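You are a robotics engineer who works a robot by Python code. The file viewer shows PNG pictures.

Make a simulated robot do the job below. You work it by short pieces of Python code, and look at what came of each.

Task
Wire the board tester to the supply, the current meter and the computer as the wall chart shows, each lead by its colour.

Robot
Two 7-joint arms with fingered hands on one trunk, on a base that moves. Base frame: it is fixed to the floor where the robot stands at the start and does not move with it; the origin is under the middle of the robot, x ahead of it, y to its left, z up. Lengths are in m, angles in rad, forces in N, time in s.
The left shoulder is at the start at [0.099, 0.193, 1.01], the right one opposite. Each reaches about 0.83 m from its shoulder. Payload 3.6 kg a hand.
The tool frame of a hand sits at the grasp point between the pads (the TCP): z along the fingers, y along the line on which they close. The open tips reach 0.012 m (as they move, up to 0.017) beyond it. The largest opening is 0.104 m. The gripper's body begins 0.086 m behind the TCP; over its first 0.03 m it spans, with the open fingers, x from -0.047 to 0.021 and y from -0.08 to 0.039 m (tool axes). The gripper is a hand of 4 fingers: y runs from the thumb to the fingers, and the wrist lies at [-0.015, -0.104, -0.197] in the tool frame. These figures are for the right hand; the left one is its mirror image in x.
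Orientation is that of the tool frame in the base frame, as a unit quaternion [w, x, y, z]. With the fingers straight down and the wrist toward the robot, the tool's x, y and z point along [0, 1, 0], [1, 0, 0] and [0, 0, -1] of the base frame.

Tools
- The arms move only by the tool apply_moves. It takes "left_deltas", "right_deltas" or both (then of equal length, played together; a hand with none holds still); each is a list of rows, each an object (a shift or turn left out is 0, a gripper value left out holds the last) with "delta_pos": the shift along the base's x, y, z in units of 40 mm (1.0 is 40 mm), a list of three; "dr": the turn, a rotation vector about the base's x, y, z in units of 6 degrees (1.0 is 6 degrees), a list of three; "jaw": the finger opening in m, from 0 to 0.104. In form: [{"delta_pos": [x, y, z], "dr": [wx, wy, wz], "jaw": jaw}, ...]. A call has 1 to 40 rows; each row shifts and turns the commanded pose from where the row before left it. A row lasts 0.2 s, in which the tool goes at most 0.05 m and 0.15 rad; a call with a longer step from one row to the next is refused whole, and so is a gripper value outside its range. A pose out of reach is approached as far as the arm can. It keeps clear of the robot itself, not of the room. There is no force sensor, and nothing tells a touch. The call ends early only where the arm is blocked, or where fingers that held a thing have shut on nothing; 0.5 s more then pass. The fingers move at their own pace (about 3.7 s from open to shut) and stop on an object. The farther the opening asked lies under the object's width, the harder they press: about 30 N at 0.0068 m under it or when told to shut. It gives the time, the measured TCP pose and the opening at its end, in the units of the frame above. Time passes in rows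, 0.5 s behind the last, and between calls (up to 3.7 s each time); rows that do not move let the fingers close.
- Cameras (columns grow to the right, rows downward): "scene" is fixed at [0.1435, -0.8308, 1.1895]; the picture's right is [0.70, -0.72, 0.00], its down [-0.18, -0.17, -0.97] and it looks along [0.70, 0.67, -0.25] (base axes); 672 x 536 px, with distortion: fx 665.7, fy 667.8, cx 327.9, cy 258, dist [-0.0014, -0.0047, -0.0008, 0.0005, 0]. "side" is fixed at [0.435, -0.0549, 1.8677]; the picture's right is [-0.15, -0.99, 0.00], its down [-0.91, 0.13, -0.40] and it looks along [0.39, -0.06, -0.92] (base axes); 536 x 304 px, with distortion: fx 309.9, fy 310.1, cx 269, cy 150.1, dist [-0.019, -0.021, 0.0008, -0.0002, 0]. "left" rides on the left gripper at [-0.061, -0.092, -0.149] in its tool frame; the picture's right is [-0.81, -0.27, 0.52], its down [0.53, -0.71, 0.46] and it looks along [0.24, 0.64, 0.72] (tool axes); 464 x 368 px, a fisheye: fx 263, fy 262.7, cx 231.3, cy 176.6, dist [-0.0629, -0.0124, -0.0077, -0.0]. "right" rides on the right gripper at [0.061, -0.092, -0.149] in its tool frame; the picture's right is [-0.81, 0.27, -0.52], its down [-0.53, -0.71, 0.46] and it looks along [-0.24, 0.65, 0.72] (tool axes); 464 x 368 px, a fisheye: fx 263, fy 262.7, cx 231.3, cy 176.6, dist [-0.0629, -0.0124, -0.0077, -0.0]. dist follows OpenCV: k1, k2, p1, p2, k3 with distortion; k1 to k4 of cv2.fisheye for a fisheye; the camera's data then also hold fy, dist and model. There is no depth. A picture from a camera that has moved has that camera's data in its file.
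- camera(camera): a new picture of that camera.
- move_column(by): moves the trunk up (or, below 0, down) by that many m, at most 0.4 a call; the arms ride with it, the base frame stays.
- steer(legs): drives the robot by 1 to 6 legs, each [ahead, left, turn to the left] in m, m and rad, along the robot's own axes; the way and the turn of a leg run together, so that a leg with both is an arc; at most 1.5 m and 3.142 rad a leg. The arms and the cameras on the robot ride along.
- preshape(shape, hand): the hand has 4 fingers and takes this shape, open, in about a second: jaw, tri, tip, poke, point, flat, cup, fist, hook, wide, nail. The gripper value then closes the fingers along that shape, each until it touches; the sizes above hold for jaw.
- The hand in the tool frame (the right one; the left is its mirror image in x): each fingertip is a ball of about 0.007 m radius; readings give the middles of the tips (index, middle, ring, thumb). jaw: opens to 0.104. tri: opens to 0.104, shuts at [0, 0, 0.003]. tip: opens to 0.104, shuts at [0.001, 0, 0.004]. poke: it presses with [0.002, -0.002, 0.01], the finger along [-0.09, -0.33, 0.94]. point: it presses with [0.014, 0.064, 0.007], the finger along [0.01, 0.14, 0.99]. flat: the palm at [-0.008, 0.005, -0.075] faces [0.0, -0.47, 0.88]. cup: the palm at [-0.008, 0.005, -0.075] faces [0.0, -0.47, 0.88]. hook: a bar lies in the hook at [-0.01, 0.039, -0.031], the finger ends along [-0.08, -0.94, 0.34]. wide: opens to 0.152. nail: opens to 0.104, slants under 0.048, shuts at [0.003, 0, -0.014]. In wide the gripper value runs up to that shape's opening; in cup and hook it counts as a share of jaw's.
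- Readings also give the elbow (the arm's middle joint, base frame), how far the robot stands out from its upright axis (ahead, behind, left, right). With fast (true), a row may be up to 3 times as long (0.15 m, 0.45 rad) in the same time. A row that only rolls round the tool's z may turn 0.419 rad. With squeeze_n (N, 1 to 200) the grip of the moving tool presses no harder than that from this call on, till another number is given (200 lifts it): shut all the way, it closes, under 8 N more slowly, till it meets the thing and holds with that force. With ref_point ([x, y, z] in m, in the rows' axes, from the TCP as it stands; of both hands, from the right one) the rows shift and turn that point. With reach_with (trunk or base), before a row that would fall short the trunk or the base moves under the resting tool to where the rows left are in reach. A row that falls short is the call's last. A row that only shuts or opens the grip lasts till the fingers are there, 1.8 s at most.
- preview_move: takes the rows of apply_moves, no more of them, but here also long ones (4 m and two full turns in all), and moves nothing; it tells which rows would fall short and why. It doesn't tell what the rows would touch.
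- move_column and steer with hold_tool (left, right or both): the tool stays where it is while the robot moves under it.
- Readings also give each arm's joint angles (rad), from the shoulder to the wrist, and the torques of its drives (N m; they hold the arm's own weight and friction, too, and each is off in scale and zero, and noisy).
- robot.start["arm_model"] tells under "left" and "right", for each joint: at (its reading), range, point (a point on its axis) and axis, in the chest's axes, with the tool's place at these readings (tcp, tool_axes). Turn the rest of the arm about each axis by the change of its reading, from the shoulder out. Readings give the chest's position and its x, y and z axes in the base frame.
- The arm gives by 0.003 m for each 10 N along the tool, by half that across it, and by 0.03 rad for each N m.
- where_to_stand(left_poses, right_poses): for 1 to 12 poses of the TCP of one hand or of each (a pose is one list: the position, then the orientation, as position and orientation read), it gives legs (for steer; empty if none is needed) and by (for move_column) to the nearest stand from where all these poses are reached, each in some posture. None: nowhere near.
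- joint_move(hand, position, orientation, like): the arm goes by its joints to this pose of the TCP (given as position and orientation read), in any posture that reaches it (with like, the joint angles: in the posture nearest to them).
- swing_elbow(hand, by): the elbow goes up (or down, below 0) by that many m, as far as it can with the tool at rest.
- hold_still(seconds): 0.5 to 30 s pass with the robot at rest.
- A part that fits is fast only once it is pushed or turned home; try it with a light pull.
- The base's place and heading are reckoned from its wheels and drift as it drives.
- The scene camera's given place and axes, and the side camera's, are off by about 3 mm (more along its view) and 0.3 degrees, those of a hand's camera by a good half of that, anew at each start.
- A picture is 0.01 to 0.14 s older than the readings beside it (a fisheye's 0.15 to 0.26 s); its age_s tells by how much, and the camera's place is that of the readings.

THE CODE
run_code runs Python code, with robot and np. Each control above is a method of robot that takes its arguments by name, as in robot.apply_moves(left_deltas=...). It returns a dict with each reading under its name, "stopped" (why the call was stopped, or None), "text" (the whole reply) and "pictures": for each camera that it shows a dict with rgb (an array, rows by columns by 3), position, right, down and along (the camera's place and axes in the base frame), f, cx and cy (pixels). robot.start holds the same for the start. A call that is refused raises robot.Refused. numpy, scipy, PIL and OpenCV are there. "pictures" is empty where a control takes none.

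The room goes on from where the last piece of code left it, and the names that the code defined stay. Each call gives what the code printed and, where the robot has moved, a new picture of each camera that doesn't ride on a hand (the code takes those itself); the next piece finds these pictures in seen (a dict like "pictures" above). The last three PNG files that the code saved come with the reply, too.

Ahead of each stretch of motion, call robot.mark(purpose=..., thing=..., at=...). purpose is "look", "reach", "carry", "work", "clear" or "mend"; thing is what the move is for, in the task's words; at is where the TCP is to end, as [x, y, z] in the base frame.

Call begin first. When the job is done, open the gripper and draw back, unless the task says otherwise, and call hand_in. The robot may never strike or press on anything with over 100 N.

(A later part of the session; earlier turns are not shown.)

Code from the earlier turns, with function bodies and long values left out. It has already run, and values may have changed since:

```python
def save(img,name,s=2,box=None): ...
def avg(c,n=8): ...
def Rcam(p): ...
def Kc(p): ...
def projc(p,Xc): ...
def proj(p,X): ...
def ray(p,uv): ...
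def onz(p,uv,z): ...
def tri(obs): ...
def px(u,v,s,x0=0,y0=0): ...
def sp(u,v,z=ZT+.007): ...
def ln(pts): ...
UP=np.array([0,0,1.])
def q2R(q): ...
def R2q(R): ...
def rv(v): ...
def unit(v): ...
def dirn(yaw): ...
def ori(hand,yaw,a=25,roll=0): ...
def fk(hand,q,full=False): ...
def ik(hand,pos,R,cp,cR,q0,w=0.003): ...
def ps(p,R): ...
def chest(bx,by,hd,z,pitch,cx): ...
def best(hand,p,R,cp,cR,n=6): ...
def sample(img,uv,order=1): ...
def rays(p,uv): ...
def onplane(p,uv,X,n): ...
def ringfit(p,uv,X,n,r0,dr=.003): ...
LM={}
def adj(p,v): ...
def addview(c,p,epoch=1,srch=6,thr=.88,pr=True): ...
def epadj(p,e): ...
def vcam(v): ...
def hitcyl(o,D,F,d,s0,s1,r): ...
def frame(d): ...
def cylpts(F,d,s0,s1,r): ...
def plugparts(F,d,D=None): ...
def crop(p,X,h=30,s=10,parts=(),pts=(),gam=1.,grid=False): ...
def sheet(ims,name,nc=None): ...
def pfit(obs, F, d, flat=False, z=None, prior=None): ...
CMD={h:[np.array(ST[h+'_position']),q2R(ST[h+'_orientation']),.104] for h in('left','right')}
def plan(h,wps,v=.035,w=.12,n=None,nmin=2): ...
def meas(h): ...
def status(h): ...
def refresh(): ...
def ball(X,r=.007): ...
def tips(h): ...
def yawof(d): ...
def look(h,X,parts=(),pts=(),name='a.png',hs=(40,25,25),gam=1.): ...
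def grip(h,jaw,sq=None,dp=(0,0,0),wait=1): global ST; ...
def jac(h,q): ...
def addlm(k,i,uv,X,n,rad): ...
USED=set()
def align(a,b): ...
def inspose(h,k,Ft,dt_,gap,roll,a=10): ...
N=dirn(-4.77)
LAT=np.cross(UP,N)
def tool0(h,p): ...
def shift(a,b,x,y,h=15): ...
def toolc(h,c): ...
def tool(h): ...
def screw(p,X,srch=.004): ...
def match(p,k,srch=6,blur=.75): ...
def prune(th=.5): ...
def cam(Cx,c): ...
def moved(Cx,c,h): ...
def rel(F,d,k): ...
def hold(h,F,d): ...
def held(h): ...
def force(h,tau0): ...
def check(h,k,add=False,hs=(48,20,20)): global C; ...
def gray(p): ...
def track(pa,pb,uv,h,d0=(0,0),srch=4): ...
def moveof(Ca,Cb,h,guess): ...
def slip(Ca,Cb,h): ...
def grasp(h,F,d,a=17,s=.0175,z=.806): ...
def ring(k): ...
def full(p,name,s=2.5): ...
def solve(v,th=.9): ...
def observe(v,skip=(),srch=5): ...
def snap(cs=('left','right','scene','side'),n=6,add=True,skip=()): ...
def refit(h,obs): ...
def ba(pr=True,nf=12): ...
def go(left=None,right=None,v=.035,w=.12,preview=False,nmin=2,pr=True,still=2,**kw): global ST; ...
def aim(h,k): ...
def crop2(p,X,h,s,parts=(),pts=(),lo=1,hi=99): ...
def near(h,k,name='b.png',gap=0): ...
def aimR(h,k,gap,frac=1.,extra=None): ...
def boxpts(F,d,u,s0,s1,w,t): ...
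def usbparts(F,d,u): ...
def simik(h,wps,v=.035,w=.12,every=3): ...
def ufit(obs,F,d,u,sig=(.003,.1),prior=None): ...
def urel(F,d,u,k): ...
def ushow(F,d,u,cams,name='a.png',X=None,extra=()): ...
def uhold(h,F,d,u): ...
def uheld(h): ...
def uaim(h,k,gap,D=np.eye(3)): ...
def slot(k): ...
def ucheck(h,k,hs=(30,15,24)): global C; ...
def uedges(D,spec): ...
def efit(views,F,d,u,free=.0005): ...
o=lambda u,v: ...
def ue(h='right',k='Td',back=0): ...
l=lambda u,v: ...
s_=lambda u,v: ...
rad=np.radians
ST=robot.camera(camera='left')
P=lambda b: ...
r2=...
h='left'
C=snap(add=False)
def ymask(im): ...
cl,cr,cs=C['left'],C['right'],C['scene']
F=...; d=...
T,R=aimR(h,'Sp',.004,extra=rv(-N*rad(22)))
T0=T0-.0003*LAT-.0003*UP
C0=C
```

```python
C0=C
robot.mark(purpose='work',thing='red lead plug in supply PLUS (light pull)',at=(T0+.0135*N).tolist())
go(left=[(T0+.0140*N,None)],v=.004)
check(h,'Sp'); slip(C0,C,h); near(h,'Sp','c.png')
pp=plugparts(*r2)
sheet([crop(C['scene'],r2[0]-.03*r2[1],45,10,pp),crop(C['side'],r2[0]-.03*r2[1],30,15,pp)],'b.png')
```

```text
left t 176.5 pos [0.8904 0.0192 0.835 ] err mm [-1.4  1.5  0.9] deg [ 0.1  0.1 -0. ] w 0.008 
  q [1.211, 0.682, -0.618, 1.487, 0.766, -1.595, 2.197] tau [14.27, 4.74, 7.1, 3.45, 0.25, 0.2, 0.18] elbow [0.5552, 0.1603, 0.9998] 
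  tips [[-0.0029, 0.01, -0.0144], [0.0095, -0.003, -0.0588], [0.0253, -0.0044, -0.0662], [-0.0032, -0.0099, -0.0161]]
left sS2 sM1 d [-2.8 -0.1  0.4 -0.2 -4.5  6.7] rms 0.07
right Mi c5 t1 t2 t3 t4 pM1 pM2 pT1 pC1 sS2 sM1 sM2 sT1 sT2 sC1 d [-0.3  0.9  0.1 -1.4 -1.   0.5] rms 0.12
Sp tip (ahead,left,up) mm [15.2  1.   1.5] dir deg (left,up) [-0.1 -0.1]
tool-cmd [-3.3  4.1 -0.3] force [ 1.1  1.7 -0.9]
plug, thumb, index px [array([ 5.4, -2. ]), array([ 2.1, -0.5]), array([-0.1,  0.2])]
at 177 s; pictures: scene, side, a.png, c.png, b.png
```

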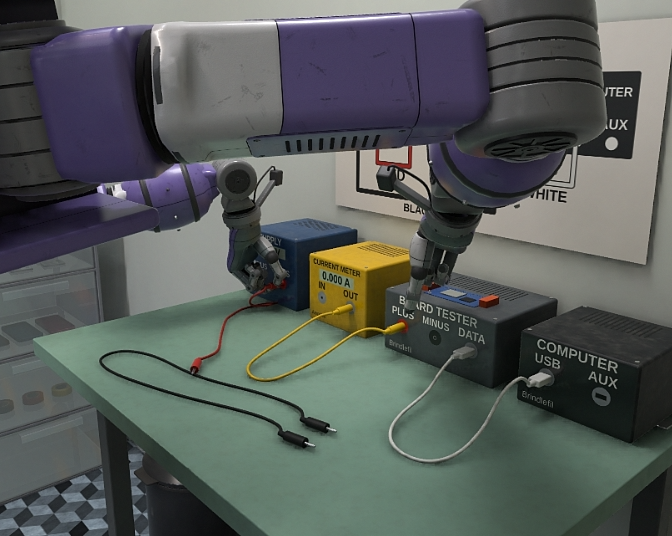

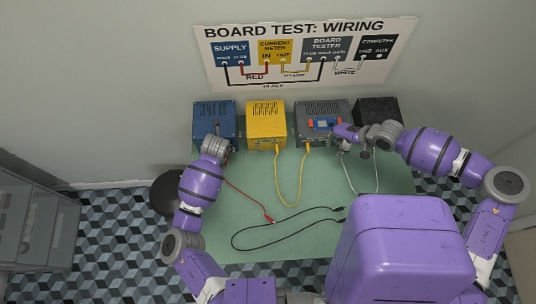

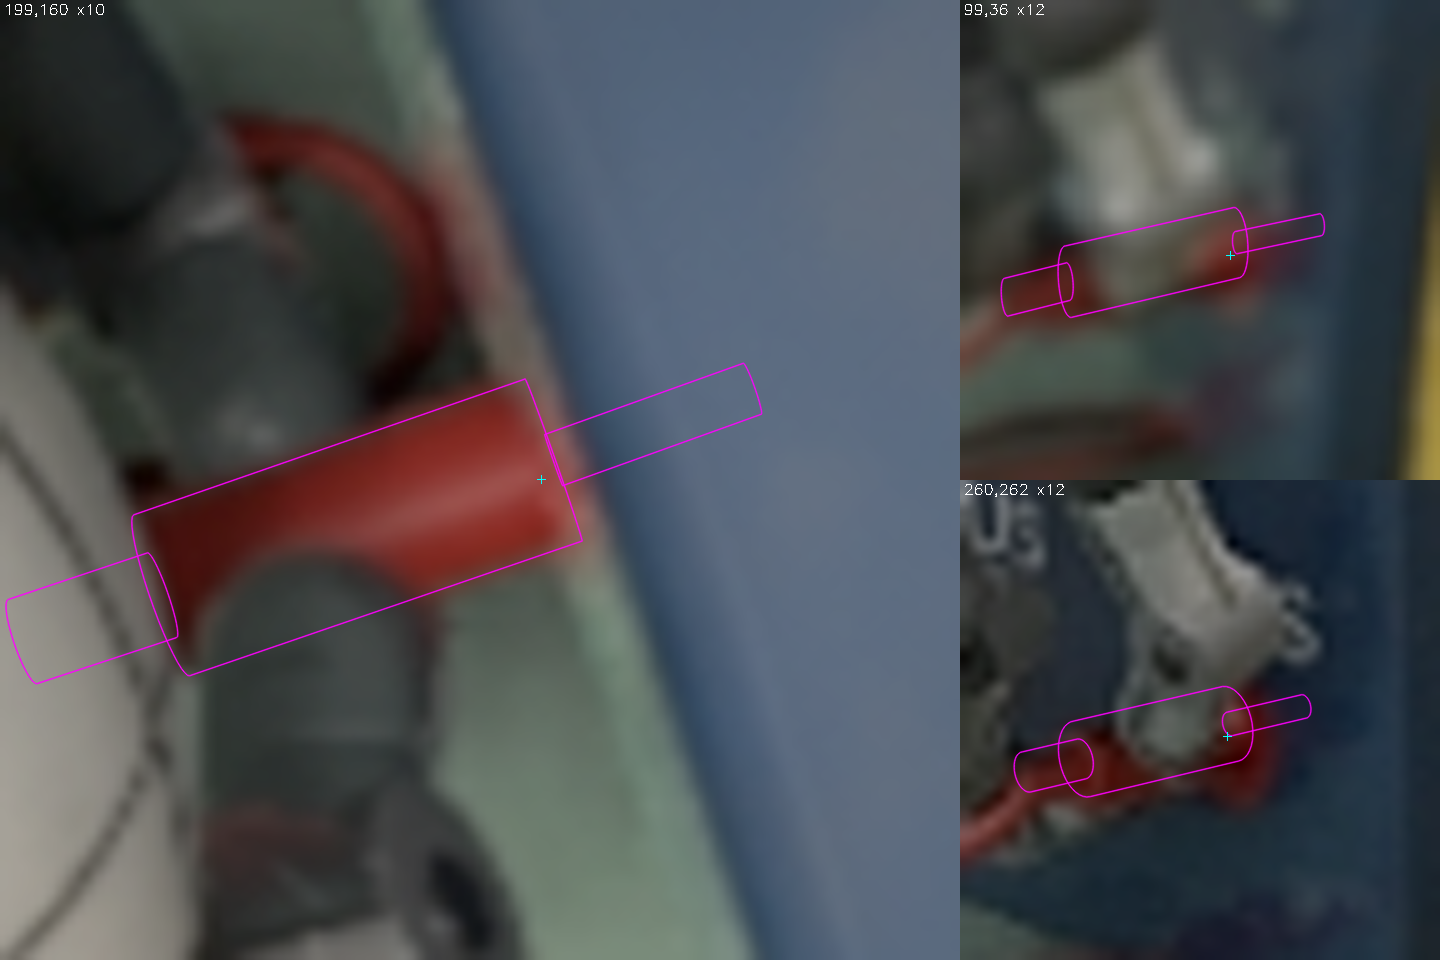

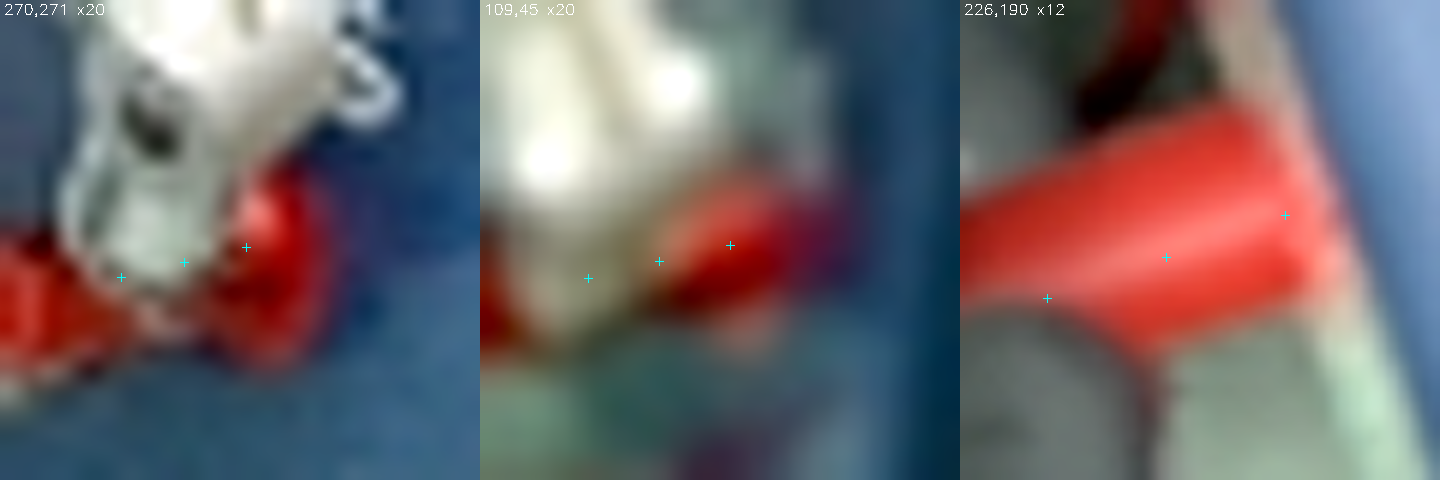

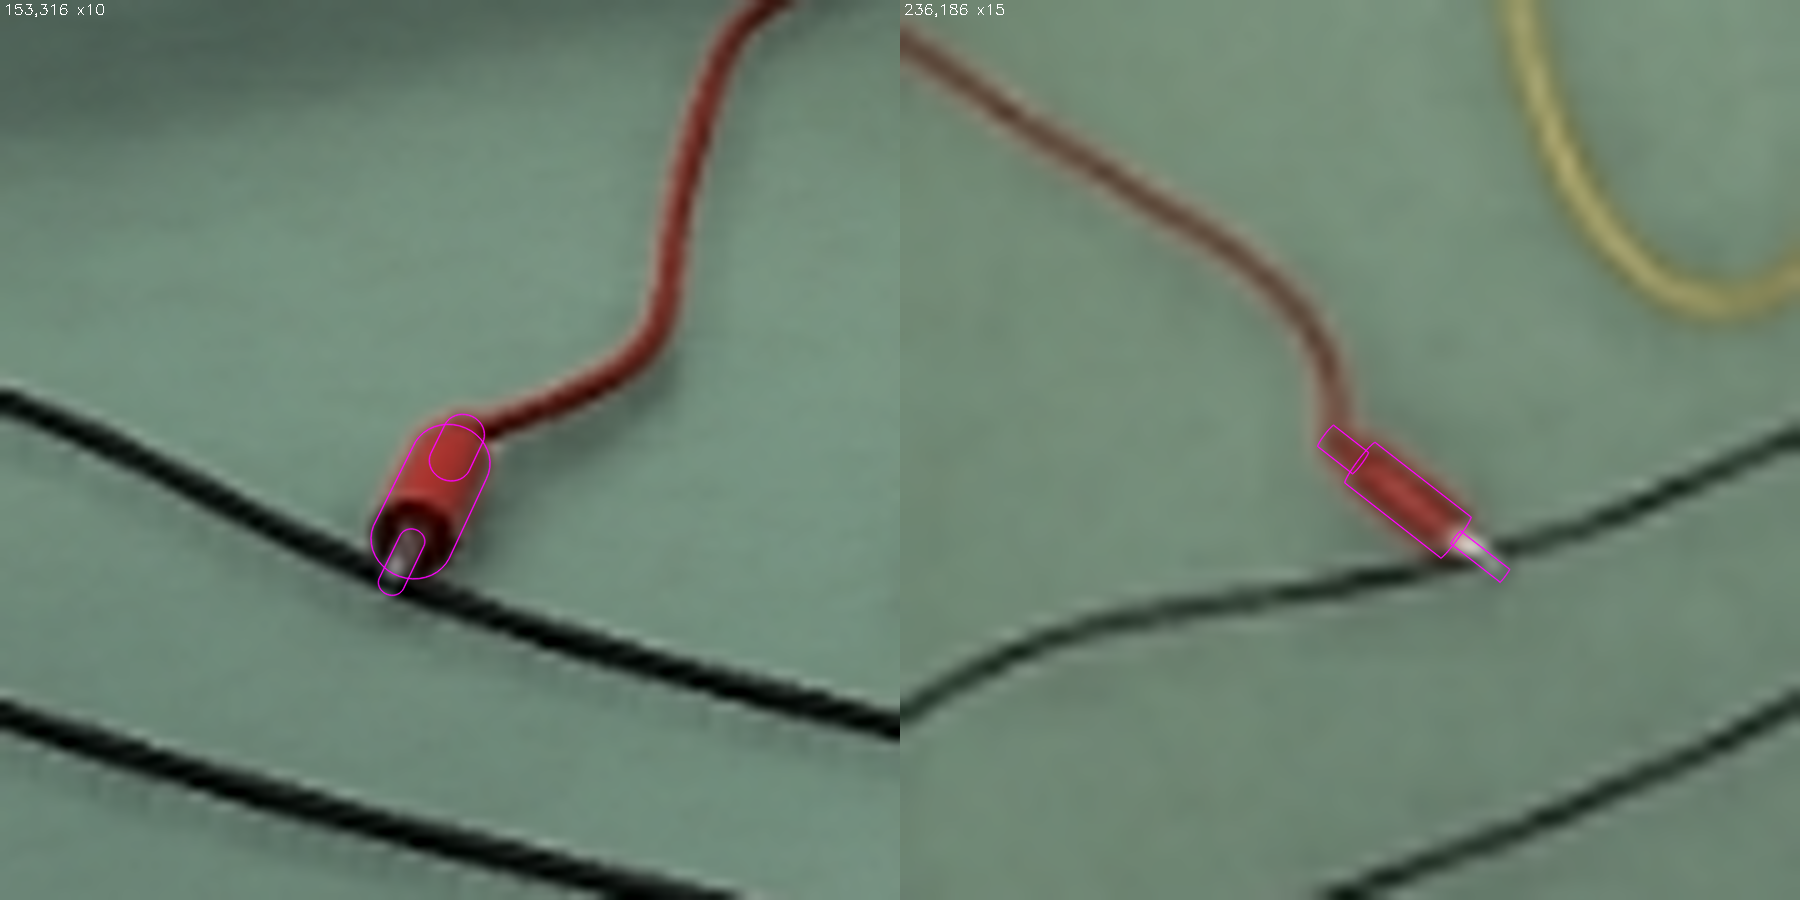

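```python
C0=C
go(left=[(T0+.0120*N,None)],v=.004)
check(h,'Sp'); slip(C0,C,h); near(h,'Sp','c.png')
```

```text
left t 177.9 pos [0.8908 0.0189 0.8354] err mm [1.  1.  1.3] deg [ 0.1  0.1 -0. ] w 0.0076 
  q [1.208, 0.684, -0.616, 1.492, 0.766, -1.597, 2.199] tau [13.58, 5.56, 6.91, 2.89, 0.3, -0.26, 0.17] elbow [0.5583, 0.1617, 0.9983] 
  tips [[-0.005, 0.0117, -0.0134], [0.0095, -0.003, -0.0588], [0.0253, -0.0044, -0.0662], [-0.004, -0.0107, -0.0155]]
left sS2 sM1 d [-3.   0.7  1.1  1.4 -6.   8.2] rms 0.11
right Mi c5 t1 t2 t3 t4 pM1 pM2 pT1 pC1 sS2 sM1 sM2 sT1 sT2 sC1 d [-0.2  1.   0.  -1.3 -1.2  0.4] rms 0.11
Sp tip (ahead,left,up) mm [13.9  0.7  1.7] dir deg (left,up) [-0.2 -0.1]
tool-cmd [-2.6  3.8 -0. ] force [ 2.9  0.8 -0.5]
plug, thumb, index px [array([ 2.6, -1.2]), array([ 2. , -1.2]), array([ 0. , -0.1])]
at 178 s; pictures: scene, side, a.png, c.png
```

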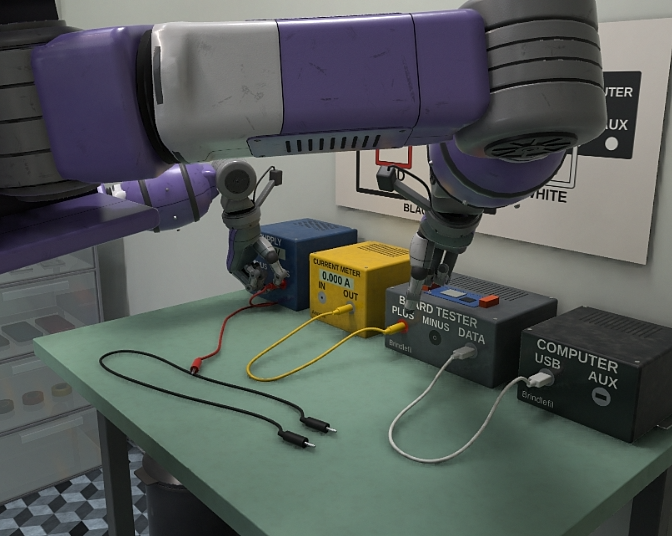

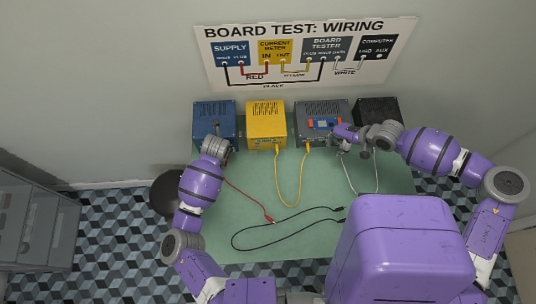

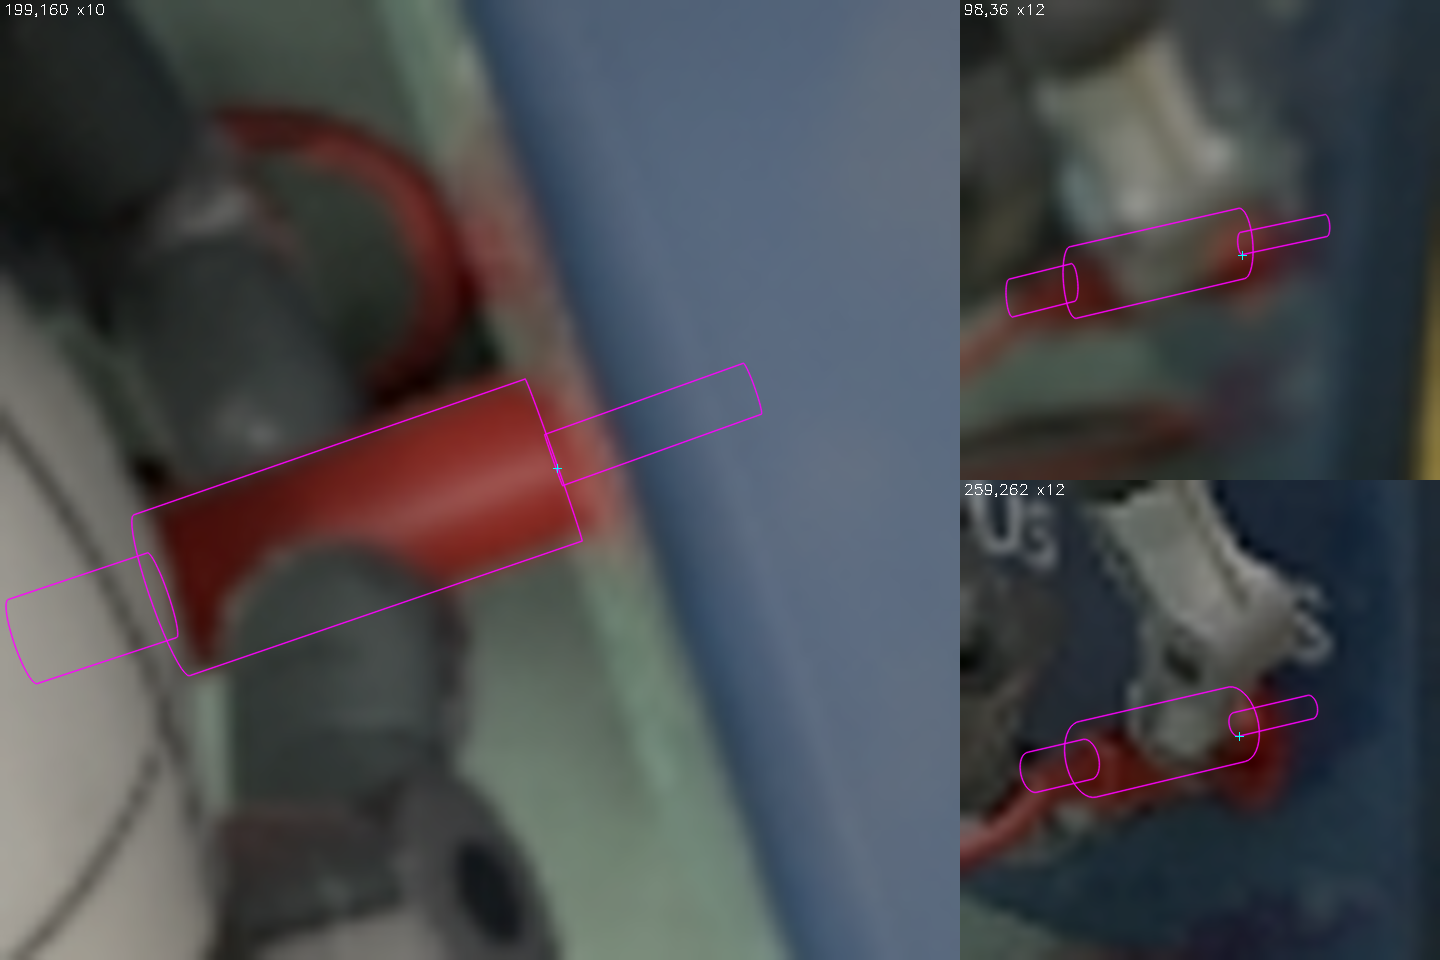

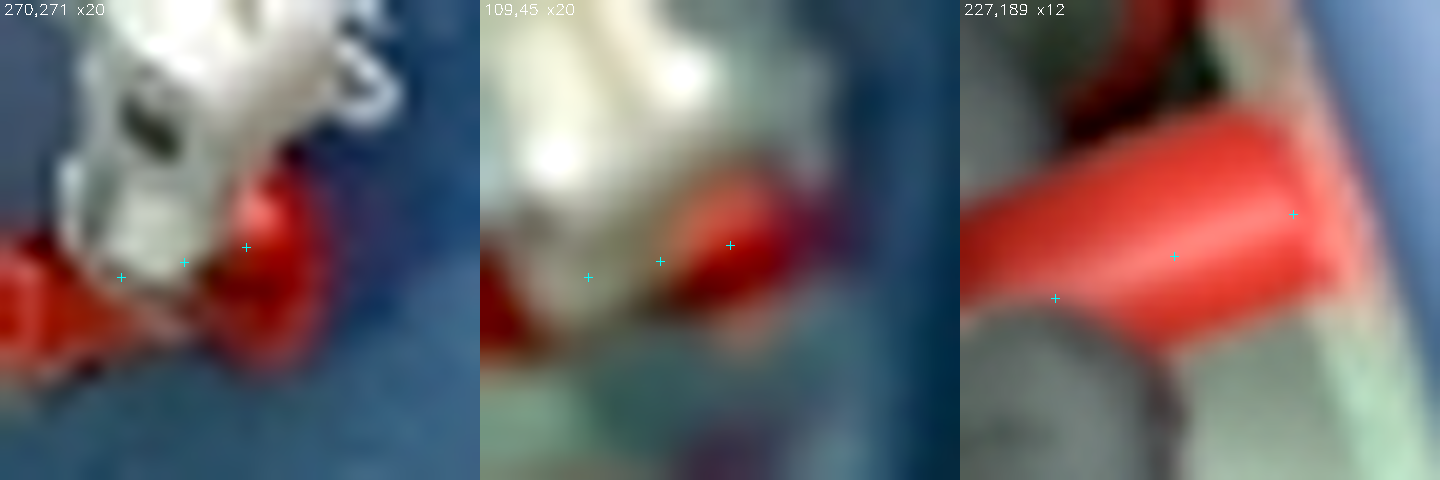

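```python
p,R=CMD[h][:2]
robot.mark(purpose='clear',thing='red lead plug in supply PLUS',at=(p-.03*R[:,2]).tolist())
grip(h,.024,dp=.002*N,wait=0); USED.add('Sp')
p,R=CMD[h][:2]
Tg,Rg=grasp(h,r2[0].copy(),r2[1],z=.8063); Tg=Tg-np.array([.0005,-.0006,0])
robot.mark(purpose='reach',thing='other red lead plug',at=Tg.tolist())
W=[(p-.028*R[:,2]-.005*N,R,.024),(np.array([.79,-.01,.88]),ori(h,-50,17,18),.024),(Tg+[.02,.008,.05],ori(h,-125,17,2),.02),(Tg+.022*UP,Rg,.02)]
go(left=W,still=3)
C=snap(add=False); print((tool(h)[0]-CMD[h][0])*1e3)
t=tips(h); pp=plugparts(*r2)
sheet([crop(C['scene'],t.mean(0)-[0,0,.01],48,10,pp,t),crop(C['left'],r2[0]-.015*r2[1],48,10,pp,t)],'a.png')
sheet([crop(C['scene'],LM['Sp']['X']-.04*N,48,10),crop(C['right'],LM['Sp']['X']-.04*N,48,10)],'b.png')
```

```text
None
left t 179.6 pos [0.8913 0.0173 0.8336] err mm [-0.5 -0.4 -0.5] deg [0.1 0.1 0.1] w 0.0249 
  q [1.211, 0.681, -0.618, 1.487, 0.764, -1.597, 2.199] tau [14.26, 6.08, 7.93, 2.95, -0.13, 0.2, 0.2] elbow [0.5584, 0.1595, 0.9981] 
  tips [[-0.0019, 0.0199, -0.0141], [0.009, -0.0039, -0.0479], [0.0253, -0.0063, -0.0556], [-0.0029, -0.0205, -0.0149]]
left t 185.7 pos [ 0.6357 -0.0885  0.8136] err mm [-1.6  0.2  0. ] deg [ 0.1 -0.1  0.4] w 0.0207 
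  q [0.911, 1.201, -0.955, 2.244, 1.108, -0.73, 0.288] tau [7.35, 7.91, 7.82, 2.85, 0.21, 0.68, 0.24] elbow [0.4527, 0.2692, 1.0573] 
  tips [[-0.0027, 0.0181, -0.0132], [0.009, -0.0039, -0.0479], [0.0253, -0.0063, -0.0556], [-0.0022, -0.0174, -0.0149]]
left Tm t1 t2 pM1 pM2 pT1 pT2 pT3 d [ 0.3 -0.3  0.8  0.1  1.6  2. ] rms 0.04
right Sm Mi c5 t1 t2 t3 t4 pS pM1 pM2 pT1 pC1 sS2 sM1 sM2 sT1 sT2 sC1 d [-0.3  1.   0.  -1.2 -1.3  0.3] rms 0.14
[ 0.1892 -0.9283  0.4999]
at 186 s; pictures: scene, side, a.png, b.png
```

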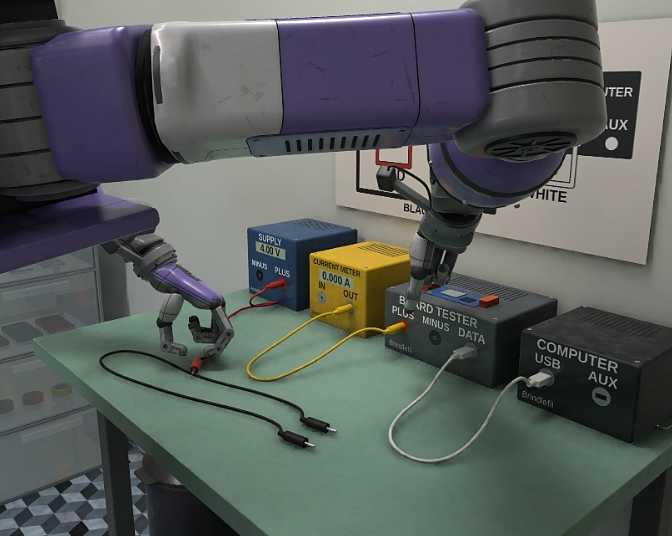

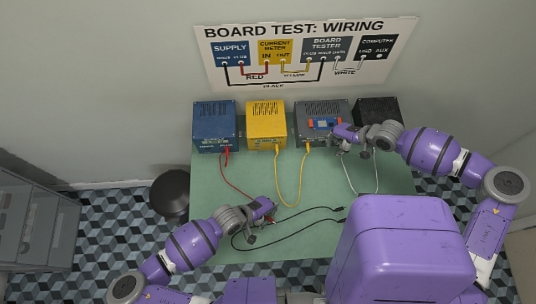

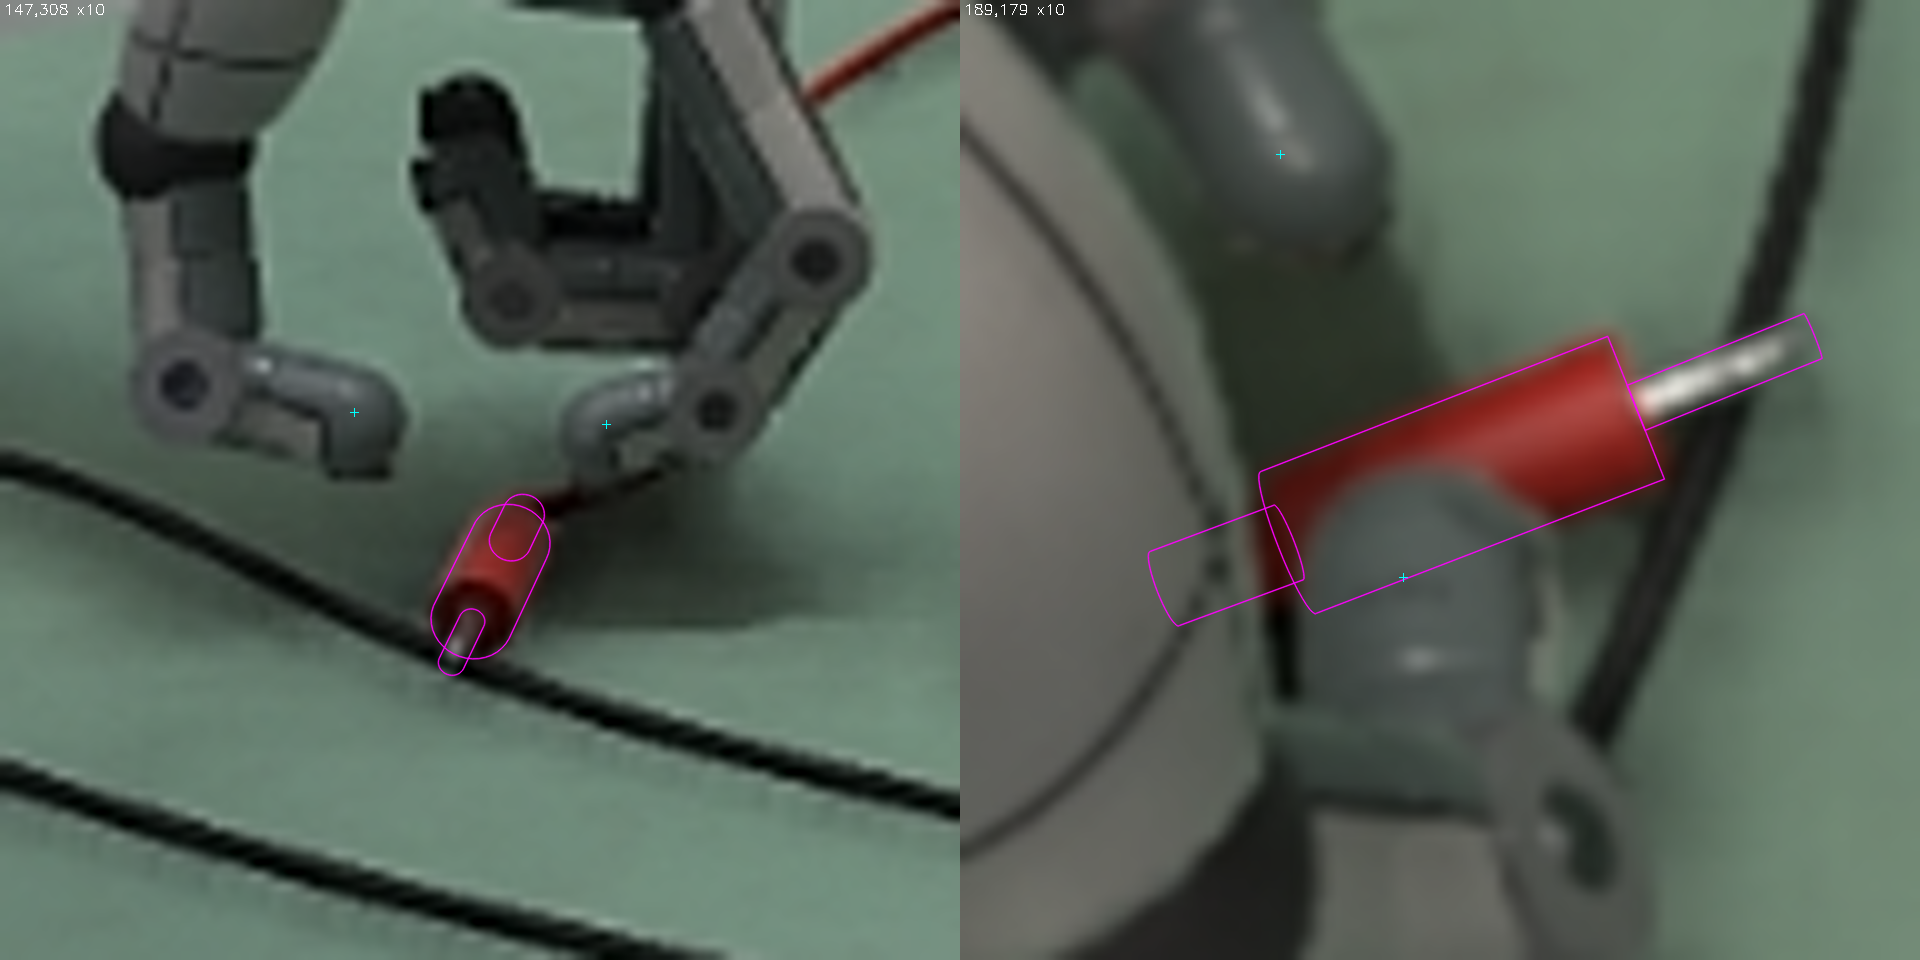

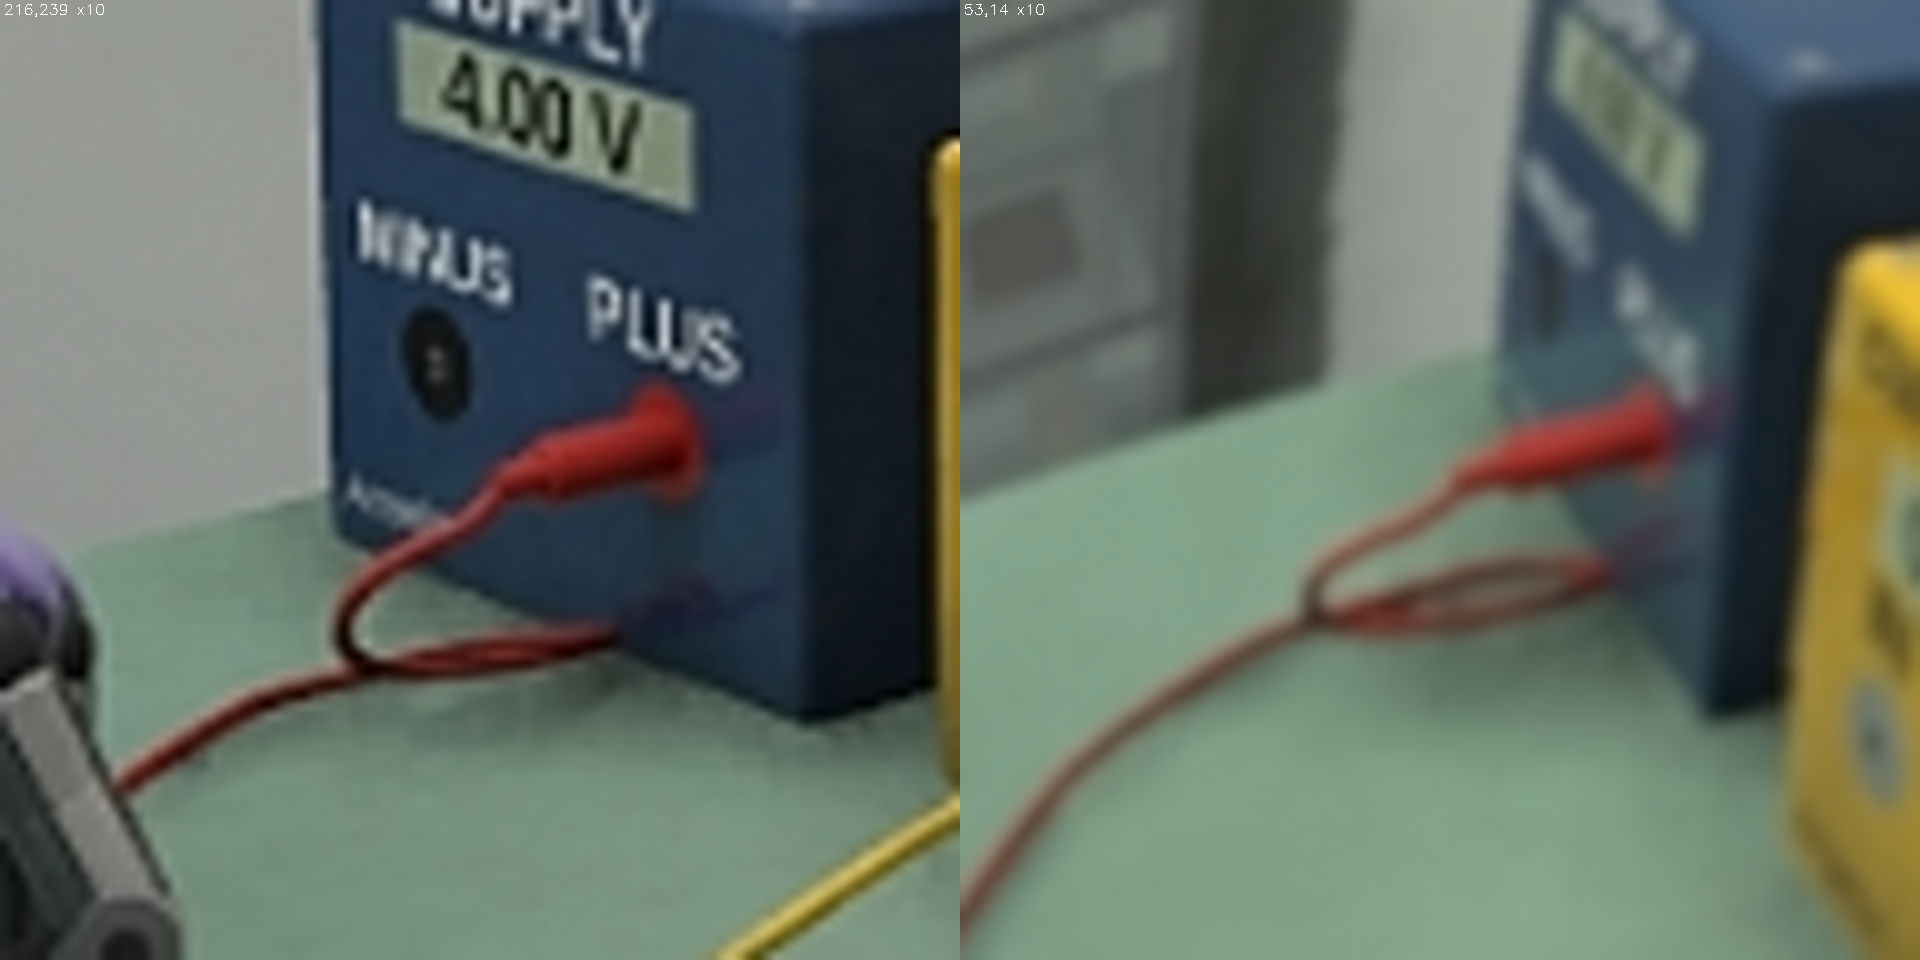

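```python
Tg,Rg=grasp(h,r2[0].copy(),r2[1],z=.8062); Tg=Tg-np.array([.0006,-.0009,0])
tau0=np.array(ST['left_joint torques'])
go(left=[(Tg,Rg)],v=.008,still=1)
print(force(h,tau0))
grip(h,0,5,wait=2)
C=snap(add=False); print((tool(h)[0]-CMD[h][0])*1e3, force(h,tau0))
t=tips(h); pp=plugparts(*r2)
look(h,r2[0]-.01*r2[1],pp,t,hs=(40,20,20),gam=.75)
```

```text
left t 187.0 pos [ 0.6344 -0.0876  0.7939] err mm [-2.8  0.8  2.4] deg [ 0.1 -0.2  0.4] w 0.0213 
  q [0.916, 1.185, -1.016, 2.201, 1.079, -0.679, 0.276] tau [6.73, 7.15, 6.16, 1.63, -0.17, 0.24, 0.12] elbow [0.4539, 0.2645, 1.0537] 
  tips [[-0.0027, 0.0181, -0.0132], [0.009, -0.0039, -0.0479], [0.0253, -0.0063, -0.0556], [-0.0035, -0.0184, -0.0152]]
[-1.4  1.4  6.6]
None
left t 189.0 pos [ 0.6332 -0.0877  0.7954] err mm [-4.   0.7  3.9] deg [ 0.3 -0.1  0.4] w 0.0052 
  q [0.916, 1.187, -1.016, 2.201, 1.082, -0.679, 0.272] tau [6.55, 7.1, 6.6, 1.38, -0.14, 0.66, 0.17] elbow [0.4539, 0.269, 1.0524] 
  tips [[-0.0037, 0.0071, -0.0134], [0.0085, -0.0034, -0.0547], [0.0256, -0.0069, -0.0635], [-0.004, -0.0141, -0.0153]]
left Mi Tm t2 pM2 pT1 pT2 sT1 d [ 0.1  0.7 -0.4 -1.3 -1.7 -0.7] rms 0.07
right Sm Mi c5 t1 t2 t3 t4 pS pM1 pM2 pT1 pC1 sS2 sM1 sM2 sT1 sT2 sC1 d [-0.3  1.1  0.  -0.9 -1.   0.1] rms 0.14
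[-0.8219 -0.1936  2.9916] [-3.   3.1  7.3]
at 189 s; pictures: scene, side, a.png
```

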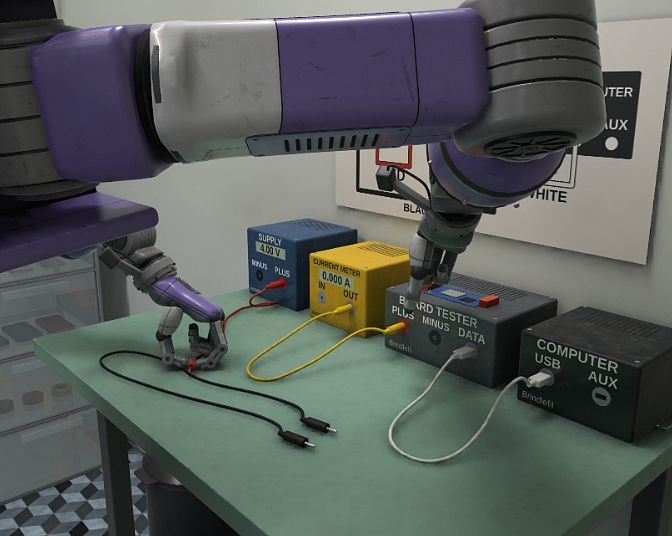

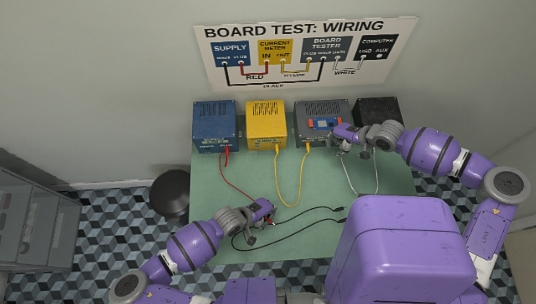

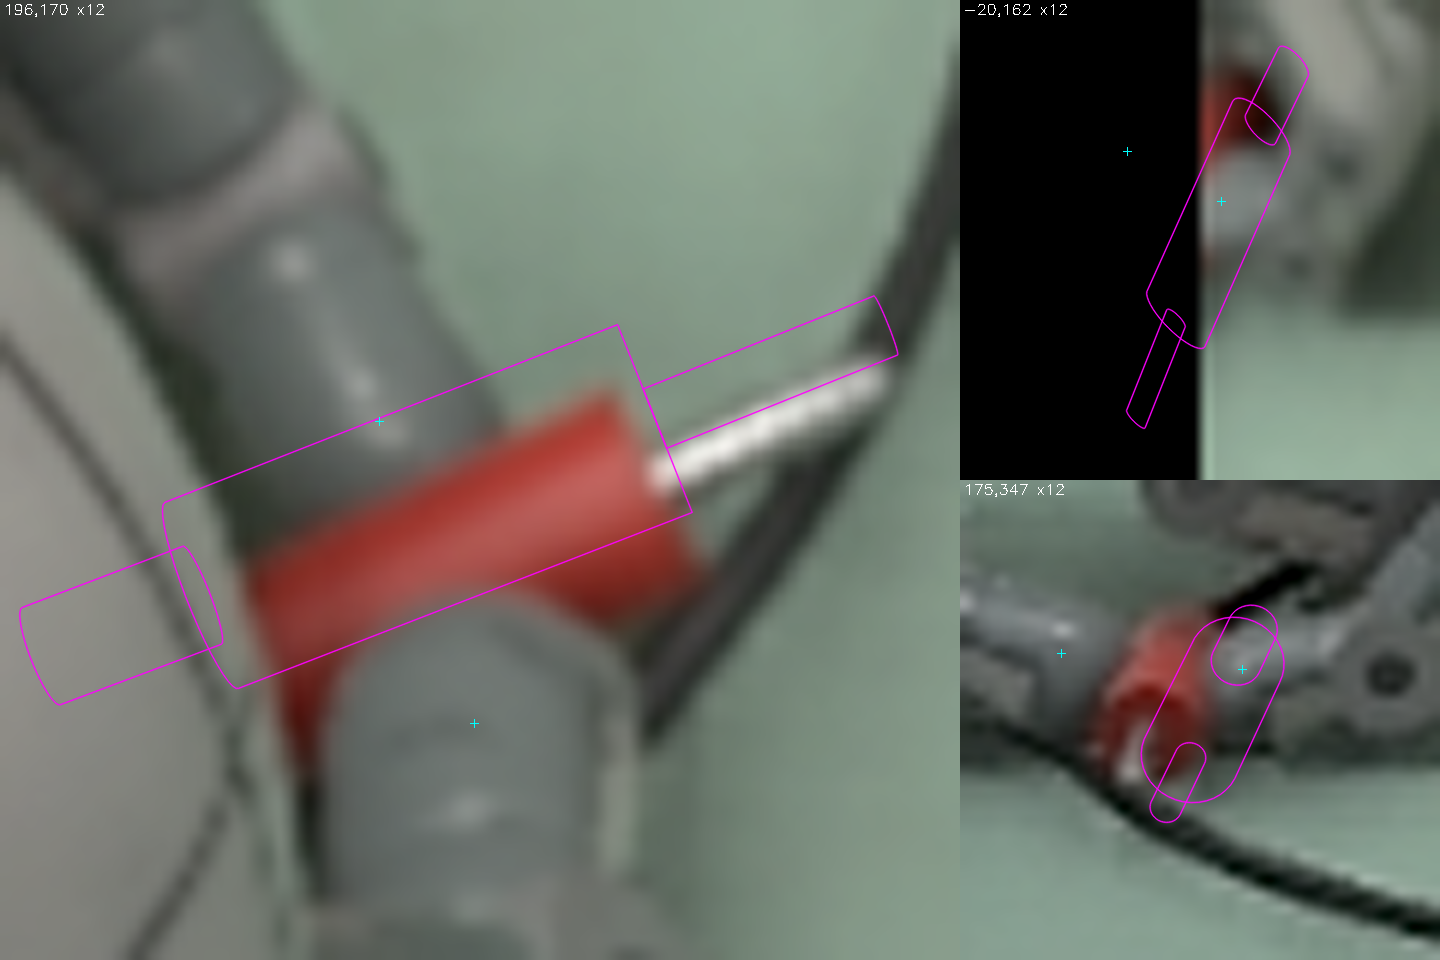

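```python
robot.mark(purpose='carry',thing='red lead plug to meter IN',at=(LM['Mi']['X']-.018*N-.012*UP).tolist())
p,R=CMD[h][:2]; C0=C
go(left=[(p+[0,0,.03],R)],v=.007,squeeze_n=7)
C=snap(add=False); print((tool(h)[0]-CMD[h][0])*1e3); slip(C0,C,h)
t=tips(h); F,d=held(h)
look(h,F-.01*d,plugparts(F,d),t,hs=(40,20,20),gam=.75)
```

```text
left t 190.9 pos [ 0.6362 -0.0867  0.8211] err mm [-1.   1.7 -0.4] deg [ 0.1 -0.2  0.4] w 0.0032 
  q [0.951, 1.216, -0.981, 2.258, 1.121, -0.728, 0.302] tau [7.38, 7.78, 7.64, 2.52, 0.2, 0.69, 0.25] elbow [0.4568, 0.2687, 1.0649] 
  tips [[-0.0052, 0.0068, -0.012], [0.0086, -0.0026, -0.0586], [0.0259, -0.0051, -0.0663], [-0.0025, -0.0141, -0.0141]]
left Tm t1 t2 pM1 pM2 pT1 pT2 pT3 sT1 bT4 d [-0.   0.   0.3 -0.8 -0.5  0.2] rms 0.05
right Sm Mi c5 t1 t2 t3 t4 pS pM1 pM2 pT1 pC1 sS2 sM1 sM2 sT1 sT2 sC1 d [-0.1  0.9  0.1 -1.5 -1.4  0.4] rms 0.13
[ 0.7422 -0.85   -0.2156]
plug, thumb, index px [array([1.4, 2.7]), array([-1.3,  0.4]), array([ 2.7, -0.9])]
at 191 s; pictures: scene, side, a.png
```

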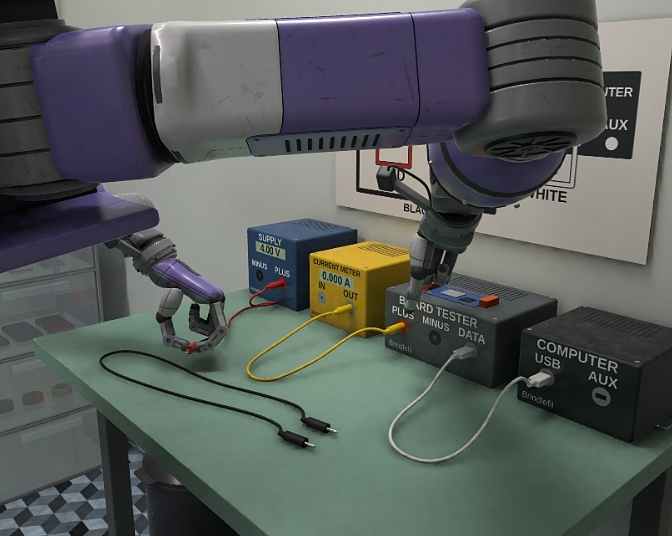

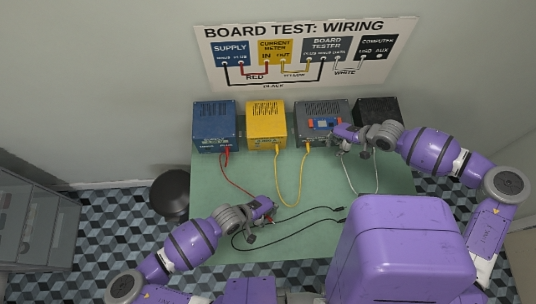

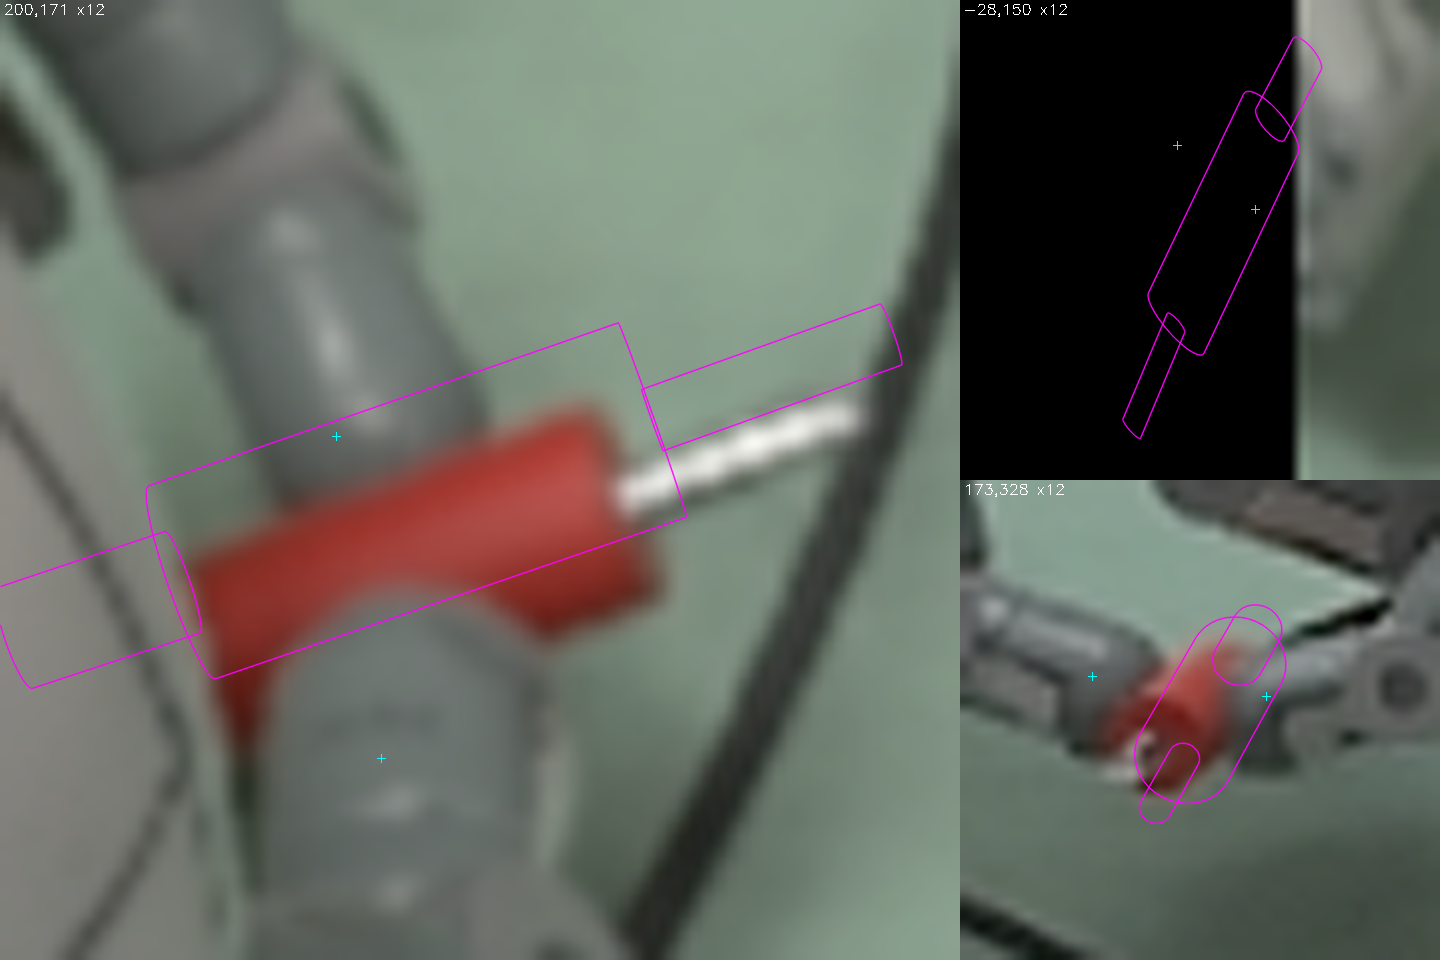

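```python
cl,cr,cs=C['left'],C['right'],C['scene']
F,d=pfit([(cl,px(626,498,12,200,171),0),(cl,px(862,412,12,200,171),.014),(cl,px(230,665,12,200,171),None),
          (cs,px(194,263,12,173,328),0),(cs,px(153,290,12,173,328),.0135),(cs,px(274,188,12,173,328),-.0365)],*held(h))
hold(h,F,d); p,R=tool(h); Ft,dt_=(F-p)@R,d@R; print(Ft,dt_)
Cg=C
Ti,Ri=inspose(h,'Mi',Ft,dt_,.022,38,17)
p,R=CMD[h][:2]
W=[(np.array([.655,-.10,.85]),ori(h,-112,17,4)),(np.array([.74,-.11,.862]),ori(h,-50,17,22)),(Ti-.03*N+[0,0,.008],Ri),(Ti,Ri)]
go(left=W,v=.025,preview=True); simik(h,W,v=.025)
look(h,F-.01*d,plugparts(F,d),(),hs=(40,20,15),gam=.75)
```

```text
F [ 0.6224 -0.0941  0.8338] yaw -140.6 pitch 8.2 res [-0.1  0.6  0.1 -0.5 -0.2 -0.5  0.   0.1  0.2  0.1  0.  -0.   0.   0.  -0.   0.1]
[-0.0175 -0.0072 -0.0078] [-0.9858 -0.078   0.1489]
27 rows: every row is in reach
left fingertips at the last pose, as now bent (base frame): [[0.86, -0.068, 0.838], [0.843, -0.05, 0.879], [0.825, -0.048, 0.886], [0.859, -0.084, 0.852]]
0 [ 0.64 -0.09  0.82] [ 0.95  1.21 -0.97  2.27  1.09 -0.75  0.35] 0.0000 [0.46 0.27 1.06] [0.61 0.03 1.01]
3 [ 0.65 -0.1   0.84] [ 0.93  1.17 -0.89  2.37  0.85 -0.92  0.79] 0.0000 [0.46 0.26 1.05] [0.6  0.01 1.03]
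6 [ 0.66 -0.1   0.85] [ 0.93  1.06 -0.85  2.41  0.69 -1.17  1.13] 0.0000 [0.47 0.25 1.03] [ 0.6  -0.01  1.05]
9 [ 0.69 -0.11  0.86] [ 0.98  0.92 -0.83  2.38  0.63 -1.44  1.42] 0.0000 [0.49 0.22 1.  ] [ 0.61 -0.04  1.06]
12 [ 0.71 -0.11  0.86] [ 1.03  0.79 -0.8   2.28  0.62 -1.66  1.67] 0.0000 [0.51 0.19 0.98] [ 0.64 -0.06  1.07]
15 [ 0.74 -0.11  0.86] [ 1.08  0.67 -0.75  2.15  0.64 -1.8   1.86] 0.0000 [0.53 0.16 0.97] [ 0.67 -0.07  1.07]
18 [ 0.77 -0.1   0.86] [ 1.09  0.58 -0.66  1.98  0.68 -1.9   2.08] 0.0000 [0.54 0.14 0.96] [ 0.72 -0.07  1.07]
21 [ 0.8  -0.08  0.85] [ 1.11  0.51 -0.56  1.78  0.72 -1.94  2.27] 0.0000 [0.55 0.12 0.96] [ 0.77 -0.05  1.07]
24 [ 0.84 -0.08  0.84] [ 1.19  0.45 -0.56  1.56  0.7  -1.88  2.25] 0.0000 [0.57 0.1  0.97] [ 0.81 -0.04  1.05]
26 [ 0.86 -0.08  0.83] [ 1.23  0.43 -0.57  1.47  0.69 -1.85  2.21] 0.0000 [0.58 0.09 0.97] [ 0.82 -0.05  1.05]
at 191 s; pictures: scene, side, a.png
```

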